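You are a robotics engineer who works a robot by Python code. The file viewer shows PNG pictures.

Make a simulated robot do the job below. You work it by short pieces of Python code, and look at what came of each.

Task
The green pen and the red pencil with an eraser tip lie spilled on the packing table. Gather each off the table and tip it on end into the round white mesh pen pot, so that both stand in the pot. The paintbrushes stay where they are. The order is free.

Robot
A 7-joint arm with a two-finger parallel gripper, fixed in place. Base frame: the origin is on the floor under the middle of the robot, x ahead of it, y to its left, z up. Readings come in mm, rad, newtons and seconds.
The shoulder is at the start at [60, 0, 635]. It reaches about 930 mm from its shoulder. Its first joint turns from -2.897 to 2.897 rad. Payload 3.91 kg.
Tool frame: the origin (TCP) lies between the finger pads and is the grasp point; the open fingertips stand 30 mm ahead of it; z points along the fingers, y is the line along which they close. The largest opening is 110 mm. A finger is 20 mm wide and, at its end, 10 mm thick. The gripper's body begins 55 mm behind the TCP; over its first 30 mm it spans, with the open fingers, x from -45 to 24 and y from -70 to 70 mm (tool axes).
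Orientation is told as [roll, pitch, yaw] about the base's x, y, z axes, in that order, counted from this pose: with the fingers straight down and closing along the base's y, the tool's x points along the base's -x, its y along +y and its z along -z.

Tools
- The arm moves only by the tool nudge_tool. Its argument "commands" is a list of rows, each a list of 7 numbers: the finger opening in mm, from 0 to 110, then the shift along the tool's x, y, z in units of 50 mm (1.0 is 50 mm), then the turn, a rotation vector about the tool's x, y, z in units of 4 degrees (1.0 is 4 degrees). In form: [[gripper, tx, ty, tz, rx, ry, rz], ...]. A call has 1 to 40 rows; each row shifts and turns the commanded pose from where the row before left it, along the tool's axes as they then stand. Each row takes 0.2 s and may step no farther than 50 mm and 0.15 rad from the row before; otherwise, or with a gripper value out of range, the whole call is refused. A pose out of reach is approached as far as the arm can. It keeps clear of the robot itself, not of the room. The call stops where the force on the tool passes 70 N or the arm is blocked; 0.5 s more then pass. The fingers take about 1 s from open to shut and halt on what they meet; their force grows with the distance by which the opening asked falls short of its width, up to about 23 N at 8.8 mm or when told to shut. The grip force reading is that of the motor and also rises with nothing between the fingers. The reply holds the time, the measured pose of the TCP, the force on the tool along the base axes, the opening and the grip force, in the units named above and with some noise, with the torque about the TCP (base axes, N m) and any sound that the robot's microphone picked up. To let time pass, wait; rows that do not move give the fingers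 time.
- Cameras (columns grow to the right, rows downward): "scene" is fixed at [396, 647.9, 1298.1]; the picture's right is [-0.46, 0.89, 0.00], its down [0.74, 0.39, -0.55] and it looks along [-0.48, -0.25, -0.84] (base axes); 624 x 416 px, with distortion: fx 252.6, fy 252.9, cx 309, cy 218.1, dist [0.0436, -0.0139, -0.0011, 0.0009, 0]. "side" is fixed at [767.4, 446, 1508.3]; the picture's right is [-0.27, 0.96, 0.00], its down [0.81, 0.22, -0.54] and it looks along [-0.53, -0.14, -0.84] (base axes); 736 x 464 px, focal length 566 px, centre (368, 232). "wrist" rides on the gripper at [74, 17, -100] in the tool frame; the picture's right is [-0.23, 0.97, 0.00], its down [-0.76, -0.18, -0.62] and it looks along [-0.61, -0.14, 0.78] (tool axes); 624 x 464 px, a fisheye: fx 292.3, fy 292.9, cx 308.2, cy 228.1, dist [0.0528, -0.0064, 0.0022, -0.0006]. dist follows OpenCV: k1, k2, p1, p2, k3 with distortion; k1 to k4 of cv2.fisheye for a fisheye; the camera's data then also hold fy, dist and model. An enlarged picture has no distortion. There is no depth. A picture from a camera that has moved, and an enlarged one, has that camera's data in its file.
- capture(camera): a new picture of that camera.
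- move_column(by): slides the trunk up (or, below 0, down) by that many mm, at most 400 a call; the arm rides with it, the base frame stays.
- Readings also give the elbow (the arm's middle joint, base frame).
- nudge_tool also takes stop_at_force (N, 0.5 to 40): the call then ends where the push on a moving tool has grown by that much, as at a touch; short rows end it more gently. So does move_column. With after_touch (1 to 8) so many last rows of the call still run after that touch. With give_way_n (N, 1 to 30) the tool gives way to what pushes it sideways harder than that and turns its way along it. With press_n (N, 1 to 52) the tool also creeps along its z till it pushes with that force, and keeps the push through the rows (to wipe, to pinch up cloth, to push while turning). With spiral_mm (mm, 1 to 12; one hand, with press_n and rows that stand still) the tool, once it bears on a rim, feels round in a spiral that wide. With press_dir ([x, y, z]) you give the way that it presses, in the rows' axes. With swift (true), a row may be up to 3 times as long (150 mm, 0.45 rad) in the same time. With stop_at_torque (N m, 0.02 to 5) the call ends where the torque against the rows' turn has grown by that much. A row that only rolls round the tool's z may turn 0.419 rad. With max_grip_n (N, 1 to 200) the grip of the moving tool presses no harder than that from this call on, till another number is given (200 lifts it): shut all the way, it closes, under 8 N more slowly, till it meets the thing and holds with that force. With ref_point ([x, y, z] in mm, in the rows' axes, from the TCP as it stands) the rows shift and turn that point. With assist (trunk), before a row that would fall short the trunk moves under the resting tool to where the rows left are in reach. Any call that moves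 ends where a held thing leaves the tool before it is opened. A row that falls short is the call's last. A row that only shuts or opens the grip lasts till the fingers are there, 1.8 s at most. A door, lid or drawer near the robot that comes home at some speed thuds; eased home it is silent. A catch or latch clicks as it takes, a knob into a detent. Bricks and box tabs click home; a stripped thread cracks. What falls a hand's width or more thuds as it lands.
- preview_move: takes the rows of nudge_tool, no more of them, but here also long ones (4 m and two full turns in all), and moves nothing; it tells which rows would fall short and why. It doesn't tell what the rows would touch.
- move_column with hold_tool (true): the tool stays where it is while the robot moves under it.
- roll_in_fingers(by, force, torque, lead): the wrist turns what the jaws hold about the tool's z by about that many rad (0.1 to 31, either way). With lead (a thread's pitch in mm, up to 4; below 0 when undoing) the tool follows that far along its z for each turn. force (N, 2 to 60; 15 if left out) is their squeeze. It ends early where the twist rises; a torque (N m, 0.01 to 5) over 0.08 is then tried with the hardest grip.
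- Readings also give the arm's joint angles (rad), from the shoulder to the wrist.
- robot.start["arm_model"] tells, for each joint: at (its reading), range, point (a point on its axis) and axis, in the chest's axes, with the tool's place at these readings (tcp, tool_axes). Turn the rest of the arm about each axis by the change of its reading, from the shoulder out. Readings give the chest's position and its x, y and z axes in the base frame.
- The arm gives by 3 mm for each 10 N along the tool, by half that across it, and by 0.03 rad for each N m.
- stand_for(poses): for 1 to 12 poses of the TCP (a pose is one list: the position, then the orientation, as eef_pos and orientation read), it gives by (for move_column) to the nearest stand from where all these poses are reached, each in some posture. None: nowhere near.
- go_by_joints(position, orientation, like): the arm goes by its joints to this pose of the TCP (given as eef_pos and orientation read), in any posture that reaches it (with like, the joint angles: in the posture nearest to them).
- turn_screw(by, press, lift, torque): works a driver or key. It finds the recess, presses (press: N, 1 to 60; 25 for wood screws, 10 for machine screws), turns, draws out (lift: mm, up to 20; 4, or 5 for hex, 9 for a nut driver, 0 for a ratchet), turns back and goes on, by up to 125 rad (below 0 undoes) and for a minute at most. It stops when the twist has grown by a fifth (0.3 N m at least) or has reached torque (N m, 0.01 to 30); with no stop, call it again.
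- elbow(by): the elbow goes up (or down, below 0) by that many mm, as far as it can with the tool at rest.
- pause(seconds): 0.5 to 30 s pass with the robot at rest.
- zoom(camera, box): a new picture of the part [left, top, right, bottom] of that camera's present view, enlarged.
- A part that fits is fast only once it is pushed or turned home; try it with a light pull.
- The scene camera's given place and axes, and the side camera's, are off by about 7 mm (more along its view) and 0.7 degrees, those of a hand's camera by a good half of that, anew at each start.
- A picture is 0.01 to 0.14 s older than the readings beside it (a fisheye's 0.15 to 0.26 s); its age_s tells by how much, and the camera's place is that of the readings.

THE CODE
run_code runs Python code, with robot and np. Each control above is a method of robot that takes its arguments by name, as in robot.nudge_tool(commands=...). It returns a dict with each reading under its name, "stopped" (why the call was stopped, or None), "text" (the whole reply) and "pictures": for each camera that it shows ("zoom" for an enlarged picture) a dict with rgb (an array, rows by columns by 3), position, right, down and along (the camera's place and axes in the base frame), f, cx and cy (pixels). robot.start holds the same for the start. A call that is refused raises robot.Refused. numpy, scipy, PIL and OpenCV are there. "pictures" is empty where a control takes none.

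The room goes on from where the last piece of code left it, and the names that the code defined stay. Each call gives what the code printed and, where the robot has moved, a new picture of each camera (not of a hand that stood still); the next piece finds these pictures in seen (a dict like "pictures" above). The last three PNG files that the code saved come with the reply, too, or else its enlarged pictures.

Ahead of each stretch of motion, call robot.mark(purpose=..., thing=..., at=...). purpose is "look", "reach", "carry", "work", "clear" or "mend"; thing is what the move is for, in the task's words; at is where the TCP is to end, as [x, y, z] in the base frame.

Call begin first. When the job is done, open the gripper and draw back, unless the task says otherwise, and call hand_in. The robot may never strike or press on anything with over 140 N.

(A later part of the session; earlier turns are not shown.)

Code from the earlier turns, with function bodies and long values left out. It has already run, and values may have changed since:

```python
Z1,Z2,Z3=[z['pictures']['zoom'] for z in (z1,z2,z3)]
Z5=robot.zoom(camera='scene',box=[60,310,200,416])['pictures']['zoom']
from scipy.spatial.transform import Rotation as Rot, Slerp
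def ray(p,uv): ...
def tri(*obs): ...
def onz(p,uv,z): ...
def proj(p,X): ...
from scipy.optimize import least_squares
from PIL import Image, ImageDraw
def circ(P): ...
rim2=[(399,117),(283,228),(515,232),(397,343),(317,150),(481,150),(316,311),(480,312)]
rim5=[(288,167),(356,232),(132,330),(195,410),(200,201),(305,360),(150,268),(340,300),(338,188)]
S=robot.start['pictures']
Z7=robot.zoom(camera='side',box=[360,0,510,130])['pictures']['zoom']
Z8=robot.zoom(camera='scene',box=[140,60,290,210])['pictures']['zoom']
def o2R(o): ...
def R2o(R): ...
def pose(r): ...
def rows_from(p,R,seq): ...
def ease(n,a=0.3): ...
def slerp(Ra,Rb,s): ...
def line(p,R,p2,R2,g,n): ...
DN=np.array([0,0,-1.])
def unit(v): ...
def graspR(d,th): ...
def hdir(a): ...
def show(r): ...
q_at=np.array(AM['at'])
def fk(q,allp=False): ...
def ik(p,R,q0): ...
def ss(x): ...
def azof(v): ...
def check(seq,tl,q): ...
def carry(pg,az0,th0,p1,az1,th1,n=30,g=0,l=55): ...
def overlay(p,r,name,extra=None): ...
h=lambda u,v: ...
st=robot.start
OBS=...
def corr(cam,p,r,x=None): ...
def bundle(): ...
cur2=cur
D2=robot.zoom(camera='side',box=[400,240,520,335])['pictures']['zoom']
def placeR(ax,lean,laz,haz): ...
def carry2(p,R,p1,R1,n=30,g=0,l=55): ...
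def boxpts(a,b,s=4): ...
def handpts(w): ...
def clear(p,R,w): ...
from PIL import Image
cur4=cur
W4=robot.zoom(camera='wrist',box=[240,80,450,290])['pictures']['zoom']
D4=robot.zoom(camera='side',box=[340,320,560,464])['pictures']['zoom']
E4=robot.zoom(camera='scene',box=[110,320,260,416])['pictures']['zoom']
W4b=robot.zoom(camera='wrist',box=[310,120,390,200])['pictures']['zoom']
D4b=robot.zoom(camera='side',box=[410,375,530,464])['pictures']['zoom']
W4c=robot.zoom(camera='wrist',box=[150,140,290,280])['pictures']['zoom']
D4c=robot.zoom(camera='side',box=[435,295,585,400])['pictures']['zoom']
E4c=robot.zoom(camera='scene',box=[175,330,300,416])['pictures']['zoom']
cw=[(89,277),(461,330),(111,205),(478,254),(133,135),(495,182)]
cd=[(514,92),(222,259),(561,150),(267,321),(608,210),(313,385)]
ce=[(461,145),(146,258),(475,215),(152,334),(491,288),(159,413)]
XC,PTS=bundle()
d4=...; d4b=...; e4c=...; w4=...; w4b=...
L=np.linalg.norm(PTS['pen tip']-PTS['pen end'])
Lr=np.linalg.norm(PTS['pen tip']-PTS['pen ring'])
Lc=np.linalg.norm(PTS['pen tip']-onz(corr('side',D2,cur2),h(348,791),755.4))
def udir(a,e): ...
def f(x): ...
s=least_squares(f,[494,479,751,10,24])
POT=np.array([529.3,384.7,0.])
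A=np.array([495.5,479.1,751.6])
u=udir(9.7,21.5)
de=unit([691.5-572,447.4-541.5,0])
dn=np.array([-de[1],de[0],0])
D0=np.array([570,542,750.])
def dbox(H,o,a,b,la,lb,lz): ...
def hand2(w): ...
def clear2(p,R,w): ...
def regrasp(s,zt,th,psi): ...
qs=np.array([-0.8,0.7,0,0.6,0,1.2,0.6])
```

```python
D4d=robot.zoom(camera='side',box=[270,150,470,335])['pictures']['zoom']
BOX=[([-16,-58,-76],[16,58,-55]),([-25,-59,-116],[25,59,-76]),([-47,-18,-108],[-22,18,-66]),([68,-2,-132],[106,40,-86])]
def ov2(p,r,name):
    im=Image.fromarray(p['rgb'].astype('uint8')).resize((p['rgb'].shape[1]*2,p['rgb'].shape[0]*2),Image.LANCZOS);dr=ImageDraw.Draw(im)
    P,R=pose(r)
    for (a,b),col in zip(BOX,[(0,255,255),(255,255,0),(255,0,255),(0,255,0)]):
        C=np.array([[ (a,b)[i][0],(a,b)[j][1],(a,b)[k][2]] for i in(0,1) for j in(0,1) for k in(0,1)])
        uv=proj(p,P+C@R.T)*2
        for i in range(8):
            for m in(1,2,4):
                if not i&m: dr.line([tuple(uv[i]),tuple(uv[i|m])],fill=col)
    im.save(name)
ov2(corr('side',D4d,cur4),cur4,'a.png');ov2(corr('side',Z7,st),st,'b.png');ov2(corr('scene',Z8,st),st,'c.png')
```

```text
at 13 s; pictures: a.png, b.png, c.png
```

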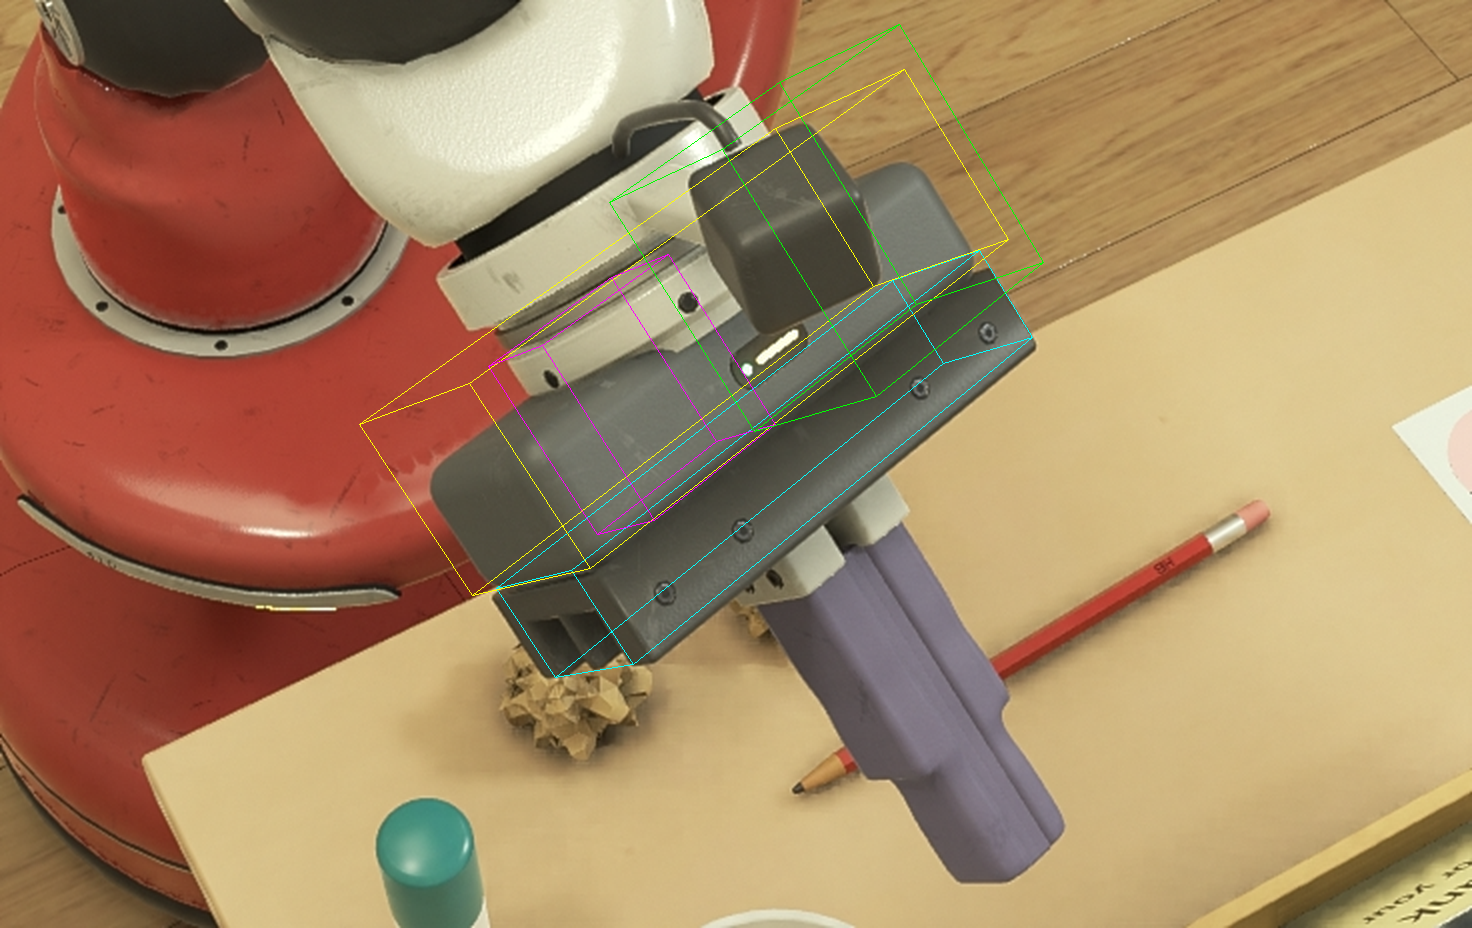

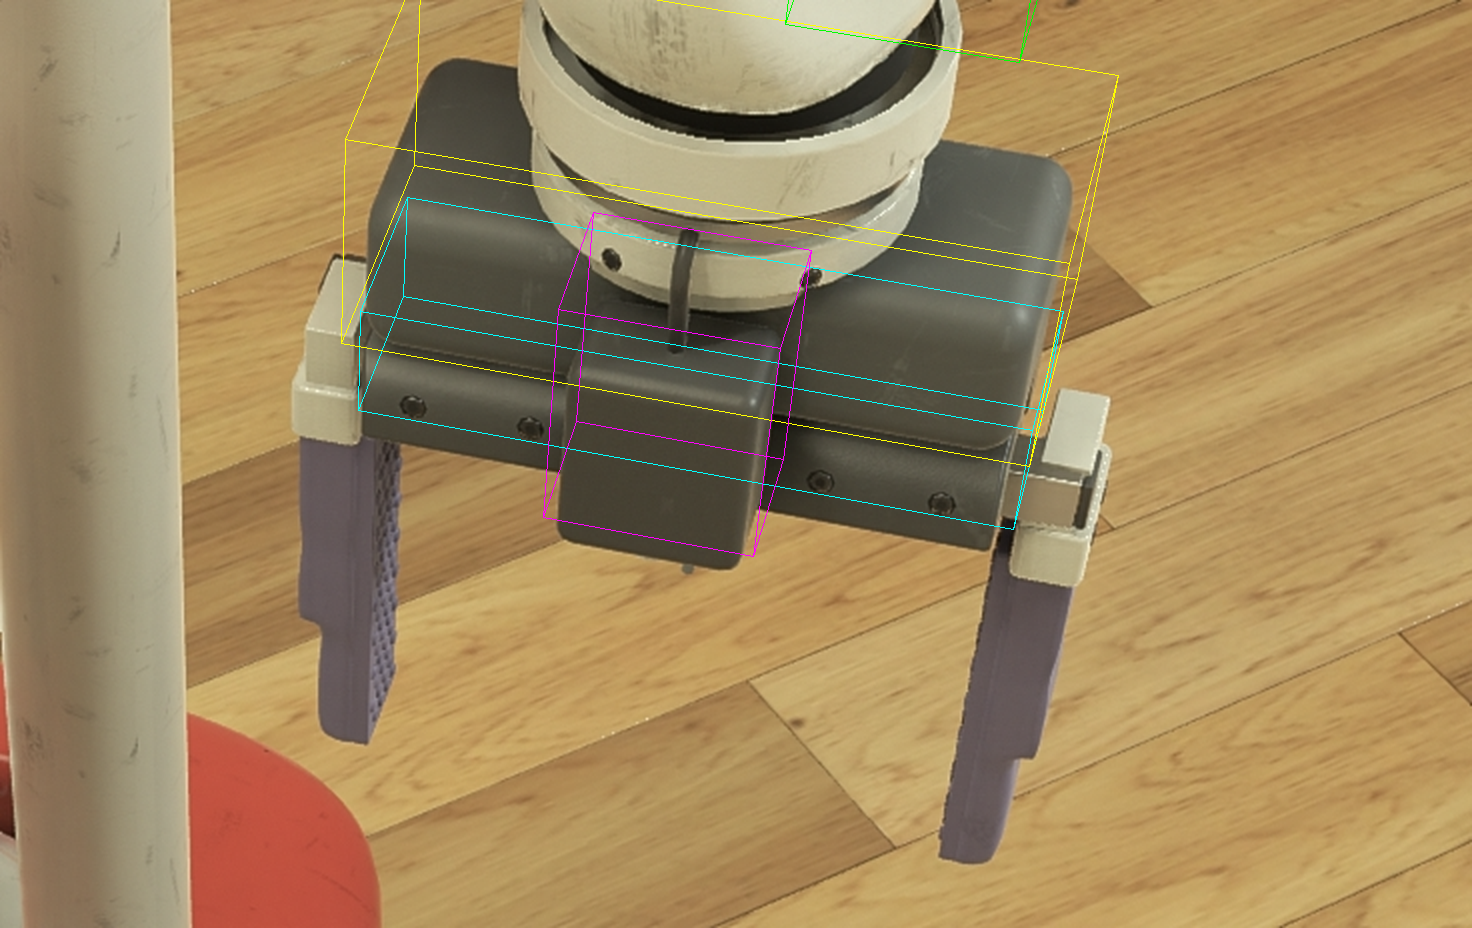

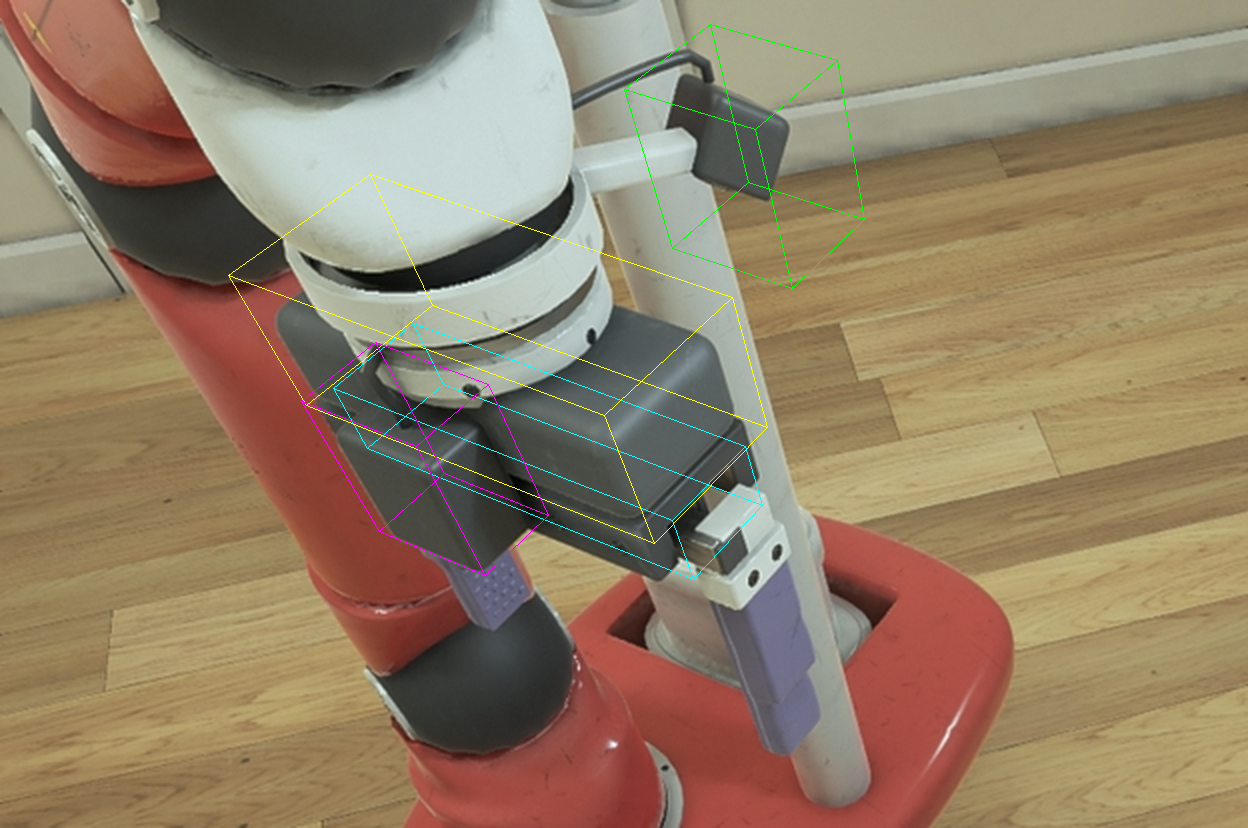

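```python
def hand2(w):
    f=np.r_[boxpts([-10,w/2,5],[10,w/2+10.5,30],2),boxpts([-10,w/2,-55],[10,w/2+15,5],3)]
    return np.r_[f,f*[1,-1,1],boxpts([-24,-58,-108],[24,58,-55],3),boxpts([-46,-18,-100],[-22,18,-55]),boxpts([66,0,-130],[100,38,-90],5),boxpts([-42,-42,-200],[42,42,-108],10)]
for s_ in (100,):
  for th in (-15,-10,-5,0):
    for psi in (0,4,8,12):
        p,R=regrasp(s_,21,th,psi);q,e=ik(p,R,qs)
        print(s_,th,psi,p.round(0),q.round(2),round(e,1),fk(q,True)[2][3].round(0),clear2(p,R,24))
```

```text
100 -15 0 [575. 493. 805.] [-0.95  0.73 -0.19  0.73 -0.27  1.19  0.71] 0.0 [228. 221. 890.] {'pot': -1, 'glue': 127, 'disp': 1, 'cards': 0, 'ball': 135, 'table': np.float64(24.8)}
100 -15 4 [575. 491. 805.] [-0.93  0.68 -0.16  0.82 -0.24  1.11  0.7 ] 0.0 [224. 208. 903.] {'pot': -2, 'glue': 119, 'disp': 2, 'cards': 0, 'ball': 130, 'table': np.float64(23.3)}
100 -15 8 [575. 490. 805.] [-0.9   0.64 -0.14  0.89 -0.2   1.02  0.69] 0.0 [222. 195. 914.] {'pot': -2, 'glue': 111, 'disp': 2, 'cards': 0, 'ball': 125, 'table': np.float64(22.0)}
100 -15 12 [576. 489. 805.] [-0.87  0.6  -0.11  0.96 -0.16  0.95  0.67] 0.0 [221. 183. 923.] {'pot': -2, 'glue': 104, 'disp': 2, 'cards': 0, 'ball': 119, 'table': np.float64(20.6)}
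100 -10 0 [576. 493. 806.] [-0.9   0.83 -0.16  0.51 -0.21  1.37  0.64] 0.0 [252. 233. 861.] {'pot': 1, 'glue': 130, 'disp': 2, 'cards': 7, 'ball': 144, 'table': np.float64(25.1)}
100 -10 4 [577. 492. 806.] [-0.88  0.76 -0.13  0.64 -0.18  1.26  0.65] 0.0 [245. 217. 882.] {'pot': -2, 'glue': 123, 'disp': 2, 'cards': 7, 'ball': 139, 'table': np.float64(23.6)}
100 -10 8 [577. 490. 806.] [-0.86  0.7  -0.1   0.74 -0.14  1.17  0.63] 0.0 [241. 203. 896.] {'pot': -2, 'glue': 115, 'disp': 2, 'cards': 8, 'ball': 134, 'table': np.float64(22.2)}
100 -10 12 [577. 489. 806.] [-0.83  0.66 -0.07  0.82 -0.1   1.09  0.61] 0.0 [238. 190. 908.] {'pot': -2, 'glue': 107, 'disp': 2, 'cards': 9, 'ball': 130, 'table': np.float64(20.9)}
100 -5 0 [578. 493. 807.] [-0.86  0.96 -0.13  0.21 -0.16  1.58  0.6 ] 7.0 [280. 246. 818.] {'pot': 4, 'glue': 134, 'disp': 2, 'cards': 19, 'ball': 152, 'table': np.float64(25.4)}
100 -5 4 [578. 492. 807.] [-0.84  0.93 -0.11  0.28 -0.12  1.52  0.59] 0.2 [279. 237. 830.] {'pot': -1, 'glue': 127, 'disp': 2, 'cards': 19, 'ball': 147, 'table': np.float64(24.0)}
100 -5 8 [579. 490. 807.] [-0.82  0.81 -0.07  0.52 -0.09  1.36  0.59] 0.0 [265. 216. 867.] {'pot': -2, 'glue': 119, 'disp': 2, 'cards': 19, 'ball': 143, 'table': np.float64(22.6)}
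100 -5 12 [579. 489. 807.] [-0.79  0.74 -0.04  0.64 -0.05  1.26  0.57] 0.0 [259. 200. 885.] {'pot': -2, 'glue': 112, 'disp': 2, 'cards': 20, 'ball': 139, 'table': np.float64(21.3)}
100 0 0 [580. 493. 808.] [-0.84  0.96 -0.1   0.21 -0.13  1.62  0.59] 20.5 [284. 242. 818.] {'pot': 8, 'glue': 138, 'disp': 2, 'cards': 31, 'ball': 160, 'table': np.float64(25.9)}
100 0 4 [580. 492. 808.] [-0.81  0.96 -0.08  0.21 -0.09  1.6   0.58] 13.6 [288. 237. 820.] {'pot': 3, 'glue': 132, 'disp': 2, 'cards': 31, 'ball': 156, 'table': np.float64(24.5)}
100 0 8 [580. 491. 808.] [-0.79  0.95 -0.04  0.21 -0.05  1.58  0.56] 6.7 [292. 231. 821.] {'pot': -1, 'glue': 125, 'disp': 2, 'cards': 31, 'ball': 152, 'table': np.float64(23.1)}
100 0 12 [581. 489. 807.] [-0.76  0.92 -0.01  0.28 -0.02  1.52  0.55] 0.2 [292. 222. 832.] {'pot': -2, 'glue': 117, 'disp': 2, 'cards': 32, 'ball': 148, 'table': np.float64(21.7)}
at 13 s; pictures: none, as the robot has not moved
```

```python
def armclear(q):
    ps=fk(q,True)[2];E,W=ps[3],ps[5]
    H=E+(W-E)*np.linspace(0,1,40)[:,None]
    r=np.linalg.norm((H-POT)[:,:2],axis=1);a=np.hypot(np.maximum(r-42,0),np.maximum(H[:,2]-847,0)).min()-55
    r=np.linalg.norm((H-[495,285,0])[:,:2],axis=1);b=np.hypot(np.maximum(r-13,0),np.maximum(H[:,2]-848,0)).min()-55
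    return round(a),round(b)
for s_ in (104,):
  for th in (5,10,15,20):
    for psi in (35,40,45,50,55):
        p,R=regrasp(s_,20,th,psi);q,e=ik(p,R,np.array([-0.6,0.7,0,0.6,0.4,1.3,0.3]))
        print(s_,th,psi,p.round(0),q.round(2),round(e,1),fk(q,True)[2][3].round(0),armclear(q),clear2(p,R,26))
```

```text
104 5 35 [589. 483. 806.] [-0.61  0.74  0.03  0.7   0.44  1.22  0.26] 0.0 [291. 162. 885.] (52, 36) {'pot': 0, 'glue': 82, 'disp': 2, 'cards': 55, 'ball': 135, 'table': np.float64(16.0)}
104 5 40 [589. 482. 805.] [-0.56  0.72  0.08  0.78  0.51  1.16  0.18] 0.0 [292. 149. 892.] (48, 32) {'pot': -1, 'glue': 73, 'disp': 3, 'cards': 60, 'ball': 128, 'table': np.float64(14.9)}
104 5 45 [590. 481. 803.] [-0.51  0.7   0.13  0.84  0.59  1.11  0.1 ] 0.0 [295. 138. 896.] (43, 26) {'pot': -2, 'glue': 67, 'disp': 4, 'cards': 63, 'ball': 122, 'table': np.float64(14.0)}
104 5 50 [590. 480. 802.] [-0.46  0.7   0.19  0.89  0.67  1.08  0.01] 0.0 [299. 127. 898.] (38, 19) {'pot': -2, 'glue': 58, 'disp': 5, 'cards': 62, 'ball': 116, 'table': np.float64(13.3)}
104 5 55 [591. 479. 801.] [-0.41  0.7   0.24  0.94  0.75  1.06 -0.08] 0.0 [304. 117. 897.] (34, 11) {'pot': -2, 'glue': 51, 'disp': 6, 'cards': 62, 'ball': 111, 'table': np.float64(12.7)}
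104 10 35 [590. 484. 806.] [-0.6   0.89  0.04  0.41  0.44  1.44  0.31] 0.0 [319. 180. 842.] (39, 12) {'pot': 9, 'glue': 94, 'disp': 2, 'cards': 63, 'ball': 144, 'table': np.float64(16.4)}
104 10 40 [591. 483. 805.] [-0.56  0.83  0.09  0.55  0.5   1.35  0.23] 0.0 [315. 163. 860.] (43, 16) {'pot': 5, 'glue': 81, 'disp': 3, 'cards': 62, 'ball': 137, 'table': np.float64(15.3)}
104 10 45 [591. 481. 804.] [-0.51  0.8   0.14  0.65  0.57  1.29  0.15] 0.0 [315. 150. 869.] (42, 15) {'pot': 2, 'glue': 68, 'disp': 4, 'cards': 62, 'ball': 132, 'table': np.float64(14.4)}
104 10 50 [592. 480. 803.] [-0.47  0.79  0.19  0.72  0.64  1.24  0.07] 0.0 [318. 139. 873.] (40, 12) {'pot': 0, 'glue': 58, 'disp': 5, 'cards': 62, 'ball': 127, 'table': np.float64(13.6)}
104 10 55 [593. 479. 802.] [-0.43  0.78  0.24  0.77  0.71  1.21 -0.02] 0.0 [322. 129. 874.] (38, 8) {'pot': 0, 'glue': 50, 'disp': 6, 'cards': 62, 'ball': 123, 'table': np.float64(12.9)}
104 15 35 [592. 484. 806.] [-0.59  0.99  0.06  0.21  0.45  1.59  0.35] 12.1 [336. 189. 810.] (26, -8) {'pot': 18, 'glue': 98, 'disp': 2, 'cards': 62, 'ball': 152, 'table': np.float64(17.0)}
104 15 40 [592. 483. 805.] [-0.57  1.    0.1   0.21  0.5   1.57  0.3 ] 6.4 [342. 183. 806.] (24, -16) {'pot': 14, 'glue': 85, 'disp': 3, 'cards': 62, 'ball': 146, 'table': np.float64(15.8)}
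104 15 45 [593. 482. 804.] [-0.54  1.01  0.14  0.22  0.55  1.55  0.26] 1.2 [347. 178. 803.] (24, -21) {'pot': 12, 'glue': 72, 'disp': 4, 'cards': 61, 'ball': 141, 'table': np.float64(14.8)}
104 15 50 [594. 481. 803.] [-0.49  0.93  0.19  0.43  0.61  1.45  0.15] 0.0 [342. 159. 829.] (32, -9) {'pot': 11, 'glue': 62, 'disp': 5, 'cards': 61, 'ball': 136, 'table': np.float64(13.9)}
104 15 55 [594. 480. 802.] [-0.45  0.9   0.24  0.52  0.67  1.39  0.06] 0.0 [343. 146. 837.] (35, -6) {'pot': 8, 'glue': 54, 'disp': 6, 'cards': 61, 'ball': 133, 'table': np.float64(13.2)}
104 20 35 [593. 485. 807.] [-0.58  0.99  0.08  0.21  0.47  1.64  0.34] 27.0 [339. 187. 807.] (23, -13) {'pot': 27, 'glue': 104, 'disp': 3, 'cards': 62, 'ball': 162, 'table': np.float64(17.6)}
104 20 40 [594. 484. 806.] [-0.56  1.01  0.12  0.21  0.51  1.63  0.3 ] 21.5 [344. 182. 803.] (22, -19) {'pot': 24, 'glue': 91, 'disp': 3, 'cards': 61, 'ball': 156, 'table': np.float64(16.4)}
104 20 45 [595. 483. 805.] [-0.53  1.02  0.16  0.21  0.56  1.61  0.25] 16.5 [350. 177. 798.] (21, -25) {'pot': 21, 'glue': 80, 'disp': 4, 'cards': 61, 'ball': 151, 'table': np.float64(15.3)}
104 20 50 [595. 482. 803.] [-0.51  1.04  0.2   0.21  0.6   1.6   0.21] 12.2 [356. 173. 793.] (22, -29) {'pot': 15, 'glue': 69, 'disp': 6, 'cards': 61, 'ball': 146, 'table': np.float64(14.4)}
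104 20 55 [596. 481. 802.] [-0.48  1.06  0.24  0.21  0.65  1.59  0.16] 8.4 [361. 169. 787.] (23, -28) {'pot': 8, 'glue': 62, 'disp': 7, 'cards': 61, 'ball': 143, 'table': np.float64(13.6)}
at 13 s; pictures: none, as the robot has not moved
```

```python
import functools
hand2=functools.lru_cache(None)(hand2)
SH=fk(q_at,True)[2][1]
FL=np.diag([-1.,-1,1])
res=[]
for s_ in (50,60,70,80,90,96,102):
  for th in range(-50,21,5):
    for psi in range(-40,76,5):
        p,R=regrasp(s_,21,th,psi);dw=np.linalg.norm(p-205*R[:,2]-SH)
        if dw>714: continue
        for fl in (0,1):
            c_=clear2(p,R@FL if fl else R,26)
            res.append((min(c_['pot'],c_['cards'],c_['glue'],3*c_['disp'],4*c_['table']),s_,th,psi,fl,round(dw),c_))
for s_ in (50,60,70,80,90,96,102):
    for fl in (0,1):
        for r in sorted([r for r in res if r[1]==s_ and r[4]==fl],key=lambda r:-r[0])[:3]: print(r)
```

```text
(0, 50, -30, -10, 0, 637, {'pot': 17, 'glue': 130, 'disp': 35, 'cards': 0, 'ball': 101, 'table': np.float64(2.6)})
(0, 50, -30, -5, 0, 626, {'pot': 9, 'glue': 125, 'disp': 35, 'cards': 0, 'ball': 94, 'table': np.float64(4.3)})
(0, 50, -30, 0, 0, 615, {'pot': 2, 'glue': 120, 'disp': 35, 'cards': 0, 'ball': 86, 'table': np.float64(6.2)})
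(0, 50, -50, 0, 1, 564, {'pot': 12, 'glue': 120, 'disp': 37, 'cards': 0, 'ball': 45, 'table': np.float64(0.1)})
(0, 50, -45, -20, 1, 613, {'pot': 33, 'glue': 136, 'disp': 35, 'cards': 0, 'ball': 86, 'table': np.float64(0.1)})
(0, 50, -45, -15, 1, 604, {'pot': 29, 'glue': 132, 'disp': 35, 'cards': 0, 'ball': 79, 'table': np.float64(1.6)})
(1, 60, -5, -5, 0, 711, {'pot': 6, 'glue': 130, 'disp': 29, 'cards': 1, 'ball': 129, 'table': np.float64(8.9)})
(0, 60, -35, 0, 0, 608, {'pot': 1, 'glue': 120, 'disp': 29, 'cards': 0, 'ball': 81, 'table': np.float64(1.2)})
(0, 60, -30, -15, 0, 655, {'pot': 22, 'glue': 136, 'disp': 28, 'cards': 0, 'ball': 110, 'table': np.float64(3.5)})
(0, 60, -50, -10, 1, 589, {'pot': 19, 'glue': 127, 'disp': 29, 'cards': 0, 'ball': 65, 'table': np.float64(0.7)})
(0, 60, -50, -5, 1, 580, {'pot': 13, 'glue': 123, 'disp': 29, 'cards': 0, 'ball': 56, 'table': np.float64(2.3)})
(0, 60, -50, 0, 1, 571, {'pot': 7, 'glue': 120, 'disp': 30, 'cards': 0, 'ball': 47, 'table': np.float64(3.8)})
(0, 70, -35, -5, 0, 626, {'pot': 6, 'glue': 126, 'disp': 21, 'cards': 0, 'ball': 96, 'table': np.float64(1.6)})
(0, 70, -30, -20, 0, 672, {'pot': 27, 'glue': 143, 'disp': 21, 'cards': 0, 'ball': 120, 'table': np.float64(3.1)})
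(0, 70, -30, -15, 0, 662, {'pot': 20, 'glue': 137, 'disp': 21, 'cards': 0, 'ball': 114, 'table': np.float64(7.2)})
(0, 70, -50, -20, 1, 612, {'pot': 25, 'glue': 135, 'disp': 21, 'cards': 0, 'ball': 85, 'table': np.float64(1.0)})
(0, 70, -50, -15, 1, 604, {'pot': 21, 'glue': 131, 'disp': 21, 'cards': 0, 'ball': 77, 'table': np.float64(2.7)})
(0, 70, -50, -10, 1, 595, {'pot': 15, 'glue': 127, 'disp': 22, 'cards': 0, 'ball': 68, 'table': np.float64(4.3)})
(1, 80, 20, 55, 0, 712, {'pot': 1, 'glue': 45, 'disp': 24, 'cards': 42, 'ball': 120, 'table': np.float64(5.4)})
(0, 80, -35, -10, 0, 644, {'pot': 12, 'glue': 132, 'disp': 14, 'cards': 0, 'ball': 108, 'table': np.float64(1.9)})
(0, 80, -35, -5, 0, 633, {'pot': 5, 'glue': 127, 'disp': 14, 'cards': 0, 'ball': 102, 'table': np.float64(5.3)})
(0, 80, -50, -30, 1, 635, {'pot': 30, 'glue': 144, 'disp': 14, 'cards': 0, 'ball': 104, 'table': np.float64(1.0)})
(0, 80, -50, -25, 1, 627, {'pot': 25, 'glue': 140, 'disp': 14, 'cards': 0, 'ball': 97, 'table': np.float64(2.8)})
(0, 80, -50, -20, 1, 619, {'pot': 20, 'glue': 136, 'disp': 14, 'cards': 0, 'ball': 89, 'table': np.float64(4.6)})
(3, 90, 15, 45, 0, 712, {'pot': 3, 'glue': 66, 'disp': 14, 'cards': 50, 'ball': 129, 'table': np.float64(10.4)})
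(0, 90, -35, -15, 0, 661, {'pot': 16, 'glue': 139, 'disp': 7, 'cards': 0, 'ball': 118, 'table': np.float64(1.9)})
(0, 90, -35, -10, 0, 651, {'pot': 10, 'glue': 134, 'disp': 7, 'cards': 0, 'ball': 113, 'table': np.float64(5.5)})
(1, 90, -15, -5, 1, 703, {'pot': 5, 'glue': 133, 'disp': 8, 'cards': 1, 'ball': 160, 'table': np.float64(19.2)})
(0, 90, -50, -30, 1, 642, {'pot': 26, 'glue': 146, 'disp': 7, 'cards': 0, 'ball': 109, 'table': np.float64(4.7)})
(0, 90, -50, -25, 1, 634, {'pot': 21, 'glue': 141, 'disp': 7, 'cards': 0, 'ball': 102, 'table': np.float64(6.5)})
(4, 96, 15, 50, 0, 712, {'pot': 4, 'glue': 57, 'disp': 11, 'cards': 55, 'ball': 129, 'table': np.float64(11.7)})
(3, 96, 15, 55, 0, 708, {'pot': 3, 'glue': 48, 'disp': 12, 'cards': 55, 'ball': 125, 'table': np.float64(10.9)})
(2, 96, 10, 35, 0, 713, {'pot': 2, 'glue': 88, 'disp': 8, 'cards': 56, 'ball': 137, 'table': np.float64(14.3)})
(4, 96, -15, -5, 1, 708, {'pot': 6, 'glue': 135, 'disp': 3, 'cards': 4, 'ball': 165, 'table': np.float64(21.4)})
(0, 96, -50, -35, 1, 653, {'pot': 29, 'glue': 151, 'disp': 3, 'cards': 0, 'ball': 119, 'table': np.float64(1.8)})
(0, 96, -50, -30, 1, 646, {'pot': 24, 'glue': 147, 'disp': 3, 'cards': 0, 'ball': 112, 'table': np.float64(6.9)})
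(7, 102, 15, 55, 0, 713, {'pot': 7, 'glue': 52, 'disp': 8, 'cards': 60, 'ball': 131, 'table': np.float64(13.1)})
(4, 102, 10, 40, 0, 712, {'pot': 4, 'glue': 80, 'disp': 5, 'cards': 61, 'ball': 136, 'table': np.float64(15.4)})
(2, 102, 10, 45, 0, 705, {'pot': 2, 'glue': 67, 'disp': 6, 'cards': 60, 'ball': 130, 'table': np.float64(14.4)})
(1, 102, 15, 75, 1, 703, {'pot': 1, 'glue': 95, 'disp': 10, 'cards': 61, 'ball': 180, 'table': np.float64(4.4)})
(0, 102, -50, -35, 1, 657, {'pot': 28, 'glue': 153, 'disp': 0, 'cards': 0, 'ball': 122, 'table': np.float64(4.0)})
(0, 102, -50, -30, 1, 650, {'pot': 23, 'glue': 148, 'disp': 0, 'cards': 0, 'ball': 115, 'table': np.float64(9.1)})
at 13 s; pictures: none, as the robot has not moved
```

```python
CR=np.array([[-0.228,0.974,0],[-0.761,-0.178,-0.624],[-0.607,-0.142,0.781]])
CAMP=np.array([73,13,-100])+boxpts([-15,-15,-27],[15,15,1],3)@CR
ang=np.radians(np.arange(0,360,6));CYL=np.array([[42*np.cos(a),42*np.sin(a),z] for a in ang for z in range(-205,-105,8)])
@functools.lru_cache(None)
def hand2(w):
    f=np.r_[boxpts([-10,w/2,5],[10,w/2+10.5,30],2),boxpts([-10,w/2,-55],[10,w/2+15,5],3)]
    return np.r_[f,f*[1,-1,1],boxpts([-24,-58,-106],[24,58,-55],3),boxpts([-46,-18,-100],[-22,18,-55]),CAMP,CYL]
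def armclear(q):
    ps=fk(q,True)[2];E,W=ps[3],ps[5]
    H=E+(W-E)*np.linspace(0,1,40)[:,None]
    r=np.linalg.norm((H-POT)[:,:2],axis=1);a=np.hypot(np.maximum(r-42,0),np.maximum(H[:,2]-847,0)).min()-42
    r=np.linalg.norm((H-GL)[:,:2],axis=1);b=np.hypot(np.maximum(r-13,0),np.maximum(H[:,2]-GL[2],0)).min()-42
    return round(a),round(b)
GL,e=tri((corr('side',Z2,st),(147,60)),(corr('scene',Z5,st),(143,68)));print(GL,e)
for s_ in (106,110):
  for th in (8,11,14):
    for psi in (45,50,55,60):
        p,R=regrasp(s_,21,th,psi);q,e=ik(p,R,np.array([-0.6,0.7,0,0.6,0.4,1.3,0.3]))
        print(s_,th,psi,p.round(0),q.round(2),round(e,1),armclear(q),clear2(p,R,24))
# forearm width
q=np.array(cur2['joint angles']);ps=fk(q,True)[2];print(ps[3],ps[5],proj(S['side'],ps[[3,4,5]]),(ps[4]-S['side']['position'])@S['side']['along'])
```

```text
[495.095 282.61  847.951] [0.7, 0.7]
106 8 45 [593. 481. 805.] [-0.51  0.77  0.14  0.71  0.57  1.22  0.13] 0.0 (57, 33) {'pot': 9, 'glue': 76, 'disp': 3, 'cards': 65, 'ball': 128, 'table': np.float64(16.3)}
106 8 50 [593. 480. 804.] [-0.46  0.76  0.19  0.78  0.65  1.18  0.05] 0.0 (54, 28) {'pot': 3, 'glue': 67, 'disp': 4, 'cards': 64, 'ball': 123, 'table': np.float64(15.5)}
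106 8 55 [594. 479. 803.] [-0.42  0.76  0.23  0.82  0.72  1.16 -0.04] 0.0 (51, 23) {'pot': 0, 'glue': 60, 'disp': 5, 'cards': 64, 'ball': 118, 'table': np.float64(14.9)}
106 8 60 [595. 478. 801.] [-0.38  0.76  0.28  0.86  0.8   1.14 -0.12] 0.0 (50, 18) {'pot': -2, 'glue': 56, 'disp': 7, 'cards': 64, 'ball': 114, 'table': np.float64(14.4)}
106 11 45 [594. 481. 805.] [-0.52  0.84  0.14  0.57  0.56  1.34  0.17] 0.0 (54, 23) {'pot': 14, 'glue': 78, 'disp': 3, 'cards': 64, 'ball': 135, 'table': np.float64(16.6)}
106 11 50 [594. 480. 804.] [-0.47  0.82  0.19  0.65  0.63  1.29  0.09] 0.0 (53, 21) {'pot': 9, 'glue': 69, 'disp': 4, 'cards': 64, 'ball': 129, 'table': np.float64(15.7)}
106 11 55 [595. 479. 803.] [-0.43  0.81  0.24  0.71  0.7   1.25  0.  ] 0.0 (52, 18) {'pot': 5, 'glue': 62, 'disp': 6, 'cards': 64, 'ball': 124, 'table': np.float64(15.1)}
106 11 60 [596. 478. 802.] [-0.39  0.82  0.28  0.75  0.76  1.23 -0.08] 0.0 (52, 16) {'pot': -2, 'glue': 57, 'disp': 7, 'cards': 64, 'ball': 121, 'table': np.float64(14.6)}
106 14 45 [595. 481. 806.] [-0.53  0.98  0.14  0.29  0.55  1.51  0.24] 0.2 (41, -2) {'pot': 19, 'glue': 80, 'disp': 3, 'cards': 64, 'ball': 142, 'table': np.float64(16.8)}
106 14 50 [595. 480. 804.] [-0.49  0.91  0.19  0.47  0.61  1.41  0.14] 0.0 (48, 7) {'pot': 15, 'glue': 70, 'disp': 4, 'cards': 64, 'ball': 136, 'table': np.float64(16.0)}
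106 14 55 [596. 479. 803.] [-0.44  0.89  0.24  0.56  0.67  1.37  0.05] 0.0 (50, 9) {'pot': 9, 'glue': 63, 'disp': 6, 'cards': 64, 'ball': 131, 'table': np.float64(15.3)}
106 14 60 [597. 478. 802.] [-0.41  0.88  0.28  0.62  0.73  1.34 -0.03] 0.0 (51, 10) {'pot': -2, 'glue': 58, 'disp': 7, 'cards': 64, 'ball': 128, 'table': np.float64(14.7)}
110 8 45 [596. 481. 807.] [-0.51  0.79  0.14  0.67  0.57  1.24  0.14] 0.0 (57, 30) {'pot': 12, 'glue': 78, 'disp': 0, 'cards': 68, 'ball': 132, 'table': np.float64(17.8)}
110 8 50 [597. 480. 805.] [-0.47  0.77  0.18  0.74  0.64  1.2   0.06] 0.0 (54, 26) {'pot': 6, 'glue': 69, 'disp': 1, 'cards': 68, 'ball': 126, 'table': np.float64(17.0)}
110 8 55 [598. 479. 804.] [-0.42  0.77  0.23  0.79  0.72  1.17 -0.03] 0.0 (52, 22) {'pot': 2, 'glue': 62, 'disp': 3, 'cards': 68, 'ball': 121, 'table': np.float64(16.4)}
110 8 60 [598. 478. 803.] [-0.38  0.78  0.28  0.83  0.79  1.16 -0.11] 0.0 (52, 18) {'pot': -2, 'glue': 58, 'disp': 4, 'cards': 68, 'ball': 118, 'table': np.float64(15.9)}
110 11 45 [597. 482. 807.] [-0.52  0.87  0.14  0.51  0.56  1.37  0.18] 0.0 (52, 18) {'pot': 17, 'glue': 80, 'disp': 0, 'cards': 68, 'ball': 138, 'table': np.float64(18.0)}
110 11 50 [598. 481. 806.] [-0.47  0.84  0.19  0.6   0.62  1.31  0.1 ] 0.0 (53, 18) {'pot': 12, 'glue': 71, 'disp': 2, 'cards': 68, 'ball': 133, 'table': np.float64(17.2)}
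110 11 55 [599. 480. 804.] [-0.43  0.83  0.24  0.66  0.69  1.27  0.02] 0.0 (52, 16) {'pot': 9, 'glue': 64, 'disp': 3, 'cards': 67, 'ball': 128, 'table': np.float64(16.5)}
110 11 60 [599. 479. 803.] [-0.39  0.84  0.28  0.71  0.76  1.25 -0.06] 0.0 (53, 15) {'pot': -1, 'glue': 59, 'disp': 4, 'cards': 67, 'ball': 125, 'table': np.float64(16.0)}
110 14 45 [598. 482. 807.] [-0.53  1.01  0.14  0.22  0.55  1.54  0.26] 2.8 (38, -8) {'pot': 23, 'glue': 81, 'disp': 1, 'cards': 68, 'ball': 145, 'table': np.float64(18.3)}
110 14 50 [599. 481. 806.] [-0.49  0.96  0.19  0.37  0.6   1.46  0.17] 0.1 (45, 0) {'pot': 18, 'glue': 72, 'disp': 2, 'cards': 67, 'ball': 140, 'table': np.float64(17.4)}
110 14 55 [600. 480. 805.] [-0.45  0.92  0.24  0.49  0.66  1.39  0.08] 0.0 (49, 5) {'pot': 8, 'glue': 65, 'disp': 3, 'cards': 67, 'ball': 135, 'table': np.float64(16.7)}
110 14 60 [600. 479. 803.] [-0.41  0.91  0.28  0.56  0.73  1.36 -0.01] 0.0 (51, 7) {'pot': -2, 'glue': 60, 'disp': 4, 'cards': 67, 'ball': 132, 'table': np.float64(16.2)}
[140.536 182.157 954.808] [300.925 489.077 986.231] [[308.491  52.444]
 [364.04   67.918]
 [506.47  162.607]] 760.5668703787368
at 13 s; pictures: none, as the robot has not moved
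```

```python
def bez(Ps,s):
    Ps=[np.array(p,float) for p in Ps]
    while len(Ps)>1: Ps=[a*(1-s)+b*s for a,b in zip(Ps[:-1],Ps[1:])]
    return Ps[0]
pg2,Rg2=regrasp(105,21,10,45)
P,R=pose(cur4);ppre=pg2-34*Rg2[:,2]
n=22
seqA=[(26,bez([P,[570,415,975],ppre-45*Rg2[:,2]+[10,0,25],ppre],s),slerp(R,Rg2,r)) for s,r in zip(ease(n,0.35),np.r_[ease(n-3,0.15),1,1,1])]
def chk(seq,q,w,step=1):
    for i,(g,p,Q) in enumerate(seq):
        q,e=ik(p,Q,q)
        if i%step==0 or i==len(seq)-1: print(i,p.round(0),q.round(2),round(e,1),armclear(q),list(clear2(p,Q,w).values())[:5])
    return q
q=chk(seqA+[(26,pg2,Rg2)],np.array(cur4['joint angles']),26)
rows=rows_from(P,R,seqA+[(26,pg2,Rg2)]);a=np.array(rows);print(np.linalg.norm(a[:,4:],axis=1).max()*np.radians(4),robot.preview_move(commands=rows)['text'])
def placeR(ax,lean,laz,haz):
    u=hdir(laz)*np.sin(np.radians(lean))-DN*np.cos(np.radians(lean))
    b=np.array([0,0,-1.]);b=unit(b-ax*(b@ax));w=hdir(haz);w=unit(w-u*(w@u))
    return np.stack([u,w,np.cross(u,w)],1)@np.stack([ax,b,np.cross(ax,b)],1).T
tl=Rg2.T@(A-pg2);ax=Rg2.T@u
for lean,off in ((20,12),(20,18),(25,22),(25,26),(15,10)):
    Rr=placeR(ax,lean,40,-140);T=POT+[0,0,756]-off*hdir(40);pr=T-Rr@tl
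    print(lean,off,pr,clear2(pr,Rr,11),clear2(pr,Rr,22))
```

```text
0 [505. 410. 988.] [-0.86  0.23 -0.28  1.11  0.45  0.95  2.49] 0.0 (247, 227) [114, 144, 176, 145, 203]
1 [507. 410. 987.] [-0.83  0.23 -0.26  1.11  0.48  0.95  2.4 ] 0.0 (244, 223) [112, 144, 174, 144, 202]
2 [512. 411. 986.] [-0.79  0.24 -0.24  1.11  0.54  0.95  2.24] 0.0 (240, 218) [109, 140, 171, 144, 202]
3 [518. 411. 984.] [-0.75  0.26 -0.21  1.1   0.59  0.97  2.06] 0.0 (234, 211) [105, 135, 166, 143, 200]
4 [525. 412. 981.] [-0.7   0.28 -0.18  1.08  0.64  0.99  1.88] 0.0 (228, 204) [100, 131, 161, 142, 194]
5 [534. 413. 976.] [-0.65  0.31 -0.15  1.05  0.69  1.02  1.71] 0.0 (221, 195) [94, 128, 153, 141, 190]
6 [543. 414. 969.] [-0.61  0.35 -0.12  1.01  0.73  1.05  1.55] 0.0 (212, 185) [86, 116, 144, 139, 187]
7 [553. 416. 960.] [-0.57  0.39 -0.09  0.97  0.75  1.08  1.39] 0.0 (202, 173) [77, 106, 132, 135, 186]
8 [562. 418. 950.] [-0.54  0.44 -0.06  0.93  0.77  1.12  1.24] 0.0 (192, 161) [67, 98, 118, 129, 187]
9 [570. 421. 938.] [-0.51  0.48 -0.03  0.89  0.78  1.15  1.1 ] 0.0 (181, 148) [57, 95, 105, 123, 186]
10 [577. 423. 925.] [-0.49  0.52 -0.01  0.85  0.77  1.19  0.96] 0.0 (169, 135) [50, 94, 91, 118, 181]
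11 [583. 427. 912.] [-0.48  0.57  0.01  0.81  0.76  1.22  0.83] 0.0 (158, 122) [42, 89, 78, 114, 177]
12 [588. 430. 898.] [-0.47  0.61  0.03  0.77  0.75  1.25  0.7 ] 0.0 (146, 110) [32, 83, 66, 111, 176]
13 [592. 434. 884.] [-0.47  0.65  0.04  0.72  0.73  1.29  0.57] 0.0 (134, 97) [25, 82, 53, 107, 178]
14 [594. 439. 871.] [-0.47  0.69  0.06  0.68  0.7   1.32  0.45] 0.0 (122, 84) [17, 84, 41, 98, 178]
15 [595. 443. 859.] [-0.48  0.73  0.06  0.63  0.67  1.35  0.34] 0.0 (111, 73) [16, 90, 34, 89, 164]
16 [595. 447. 850.] [-0.49  0.76  0.07  0.59  0.65  1.38  0.24] 0.0 (102, 63) [17, 80, 31, 82, 154]
17 [595. 450. 842.] [-0.49  0.78  0.07  0.57  0.63  1.39  0.18] 0.0 (95, 56) [16, 72, 31, 78, 147]
18 [594. 453. 836.] [-0.5   0.78  0.07  0.59  0.63  1.38  0.15] 0.0 (90, 53) [14, 68, 31, 75, 143]
19 [594. 455. 832.] [-0.5   0.78  0.07  0.61  0.63  1.37  0.14] 0.0 (87, 51) [13, 67, 31, 73, 140]
20 [593. 457. 830.] [-0.5   0.77  0.07  0.62  0.63  1.36  0.14] 0.0 (85, 50) [12, 66, 29, 72, 139]
21 [593. 457. 829.] [-0.5   0.77  0.07  0.62  0.63  1.36  0.14] 0.0 (84, 50) [11, 66, 28, 72, 138]
22 [592. 481. 805.] [-0.54  0.8   0.07  0.64  0.62  1.3   0.14] 0.0 (55, 28) [11, 77, 4, 63, 132]
0.13751426579161805 every row is in reach
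20 12 [533.686 388.38  865.168] {'pot': 4, 'glue': 32, 'disp': 112, 'cards': 86, 'ball': 39, 'table': np.float64(80.5)} {'pot': 1, 'glue': 32, 'disp': 112, 'cards': 86, 'ball': 39, 'table': np.float64(80.5)}
20 18 [529.09  384.524 865.168] {'pot': 9, 'glue': 29, 'disp': 118, 'cards': 89, 'ball': 38, 'table': np.float64(80.5)} {'pot': 6, 'glue': 29, 'disp': 118, 'cards': 89, 'ball': 38, 'table': np.float64(80.5)}
25 22 [533.263 388.025 863.207] {'pot': 3, 'glue': 36, 'disp': 113, 'cards': 88, 'ball': 50, 'table': np.float64(87.5)} {'pot': 1, 'glue': 36, 'disp': 112, 'cards': 88, 'ball': 50, 'table': np.float64(87.5)}
25 26 [530.198 385.454 863.207] {'pot': 6, 'glue': 34, 'disp': 117, 'cards': 90, 'ball': 49, 'table': np.float64(87.5)} {'pot': 4, 'glue': 34, 'disp': 116, 'cards': 90, 'ball': 49, 'table': np.float64(87.5)}
15 10 [527.878 383.507 866.297] {'pot': 10, 'glue': 24, 'disp': 120, 'cards': 89, 'ball': 27, 'table': np.float64(68.8)} {'pot': 7, 'glue': 24, 'disp': 120, 'cards': 89, 'ball': 27, 'table': np.float64(68.8)}
at 13 s; pictures: scene, wrist, side
```

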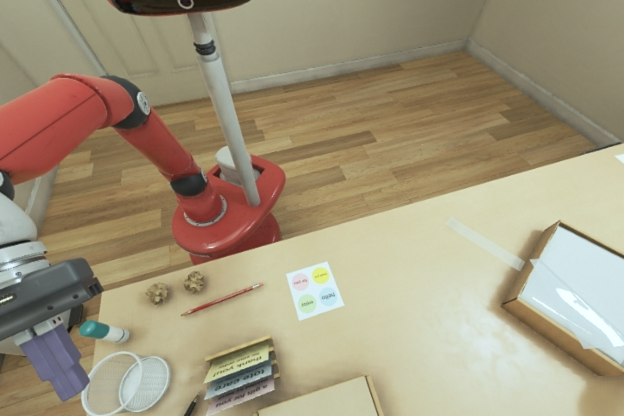

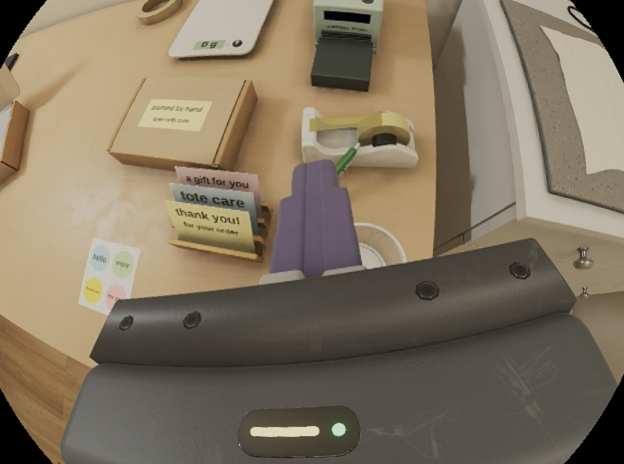

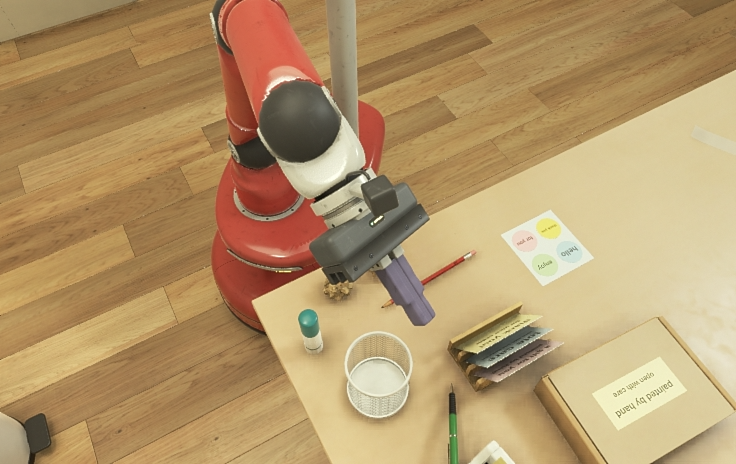

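```python
ppre=pg2-34*Rg2[:,2]+7*u
seqA=[(26,bez([P,[575,415,975],ppre-45*Rg2[:,2]+[10,0,25],ppre],s),slerp(R,Rg2,r)) for s,r in zip(ease(n,0.35),np.r_[ease(n-3,0.15),1,1,1])]
rows=rows_from(P,R,seqA)
pv=robot.preview_move(commands=rows)['text'];print(pv,min(min(clear2(p,Q,26).values()) for g,p,Q in seqA))
if 'every row' in pv:
    robot.mark(purpose='mend',thing='green pen',at=[float(v) for v in pg2])
    cur=robot.nudge_tool(commands=rows);show(cur);print(ppre,R2o(Rg2));cur5=cur
    W5=robot.zoom(camera='wrist',box=[210,20,430,270])['pictures']['zoom']
    D5=robot.zoom(camera='side',box=[330,320,530,464])['pictures']['zoom']
    ex=[A,A+Lc*u,A+Lr*u,A+105*u,A+L*u]
    overlay(corr('wrist',W5,cur),cur,'a.png',ex);overlay(corr('side',D5,cur),cur,'b.png',ex)
```

```text
every row is in reach 18
time: 17.6
eef_pos: [599.8, 457.4, 830.6]
orientation: [0.743, -0.246, 0.296]
wrist_force: [0.1, -0.2, -0.6]
torque: [-0.02, 0.03, -0.01]
width: 26.1
finger_force: 0.0
joint angles: [-0.496, 0.806, 0.087, 0.545, 0.609, 1.393, 0.164]
elbow: [321.4, 143.9, 867.9]
joints allow a turn about the tool's z of: [2.793, -3.316]
trunk travel left (down, up): [-190.0, 0.0]
chest position: [2.3, 2.1, 634.2]
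chest axes: [[1.0, 0.0, -0.0029], [0.0, 1.0, -0.0031], [0.0029, 0.0031, 1.0]]
[599.593 458.037 831.783] [ 0.746 -0.249  0.296]
at 18 s; pictures: scene, wrist, side, a.png, b.png
```

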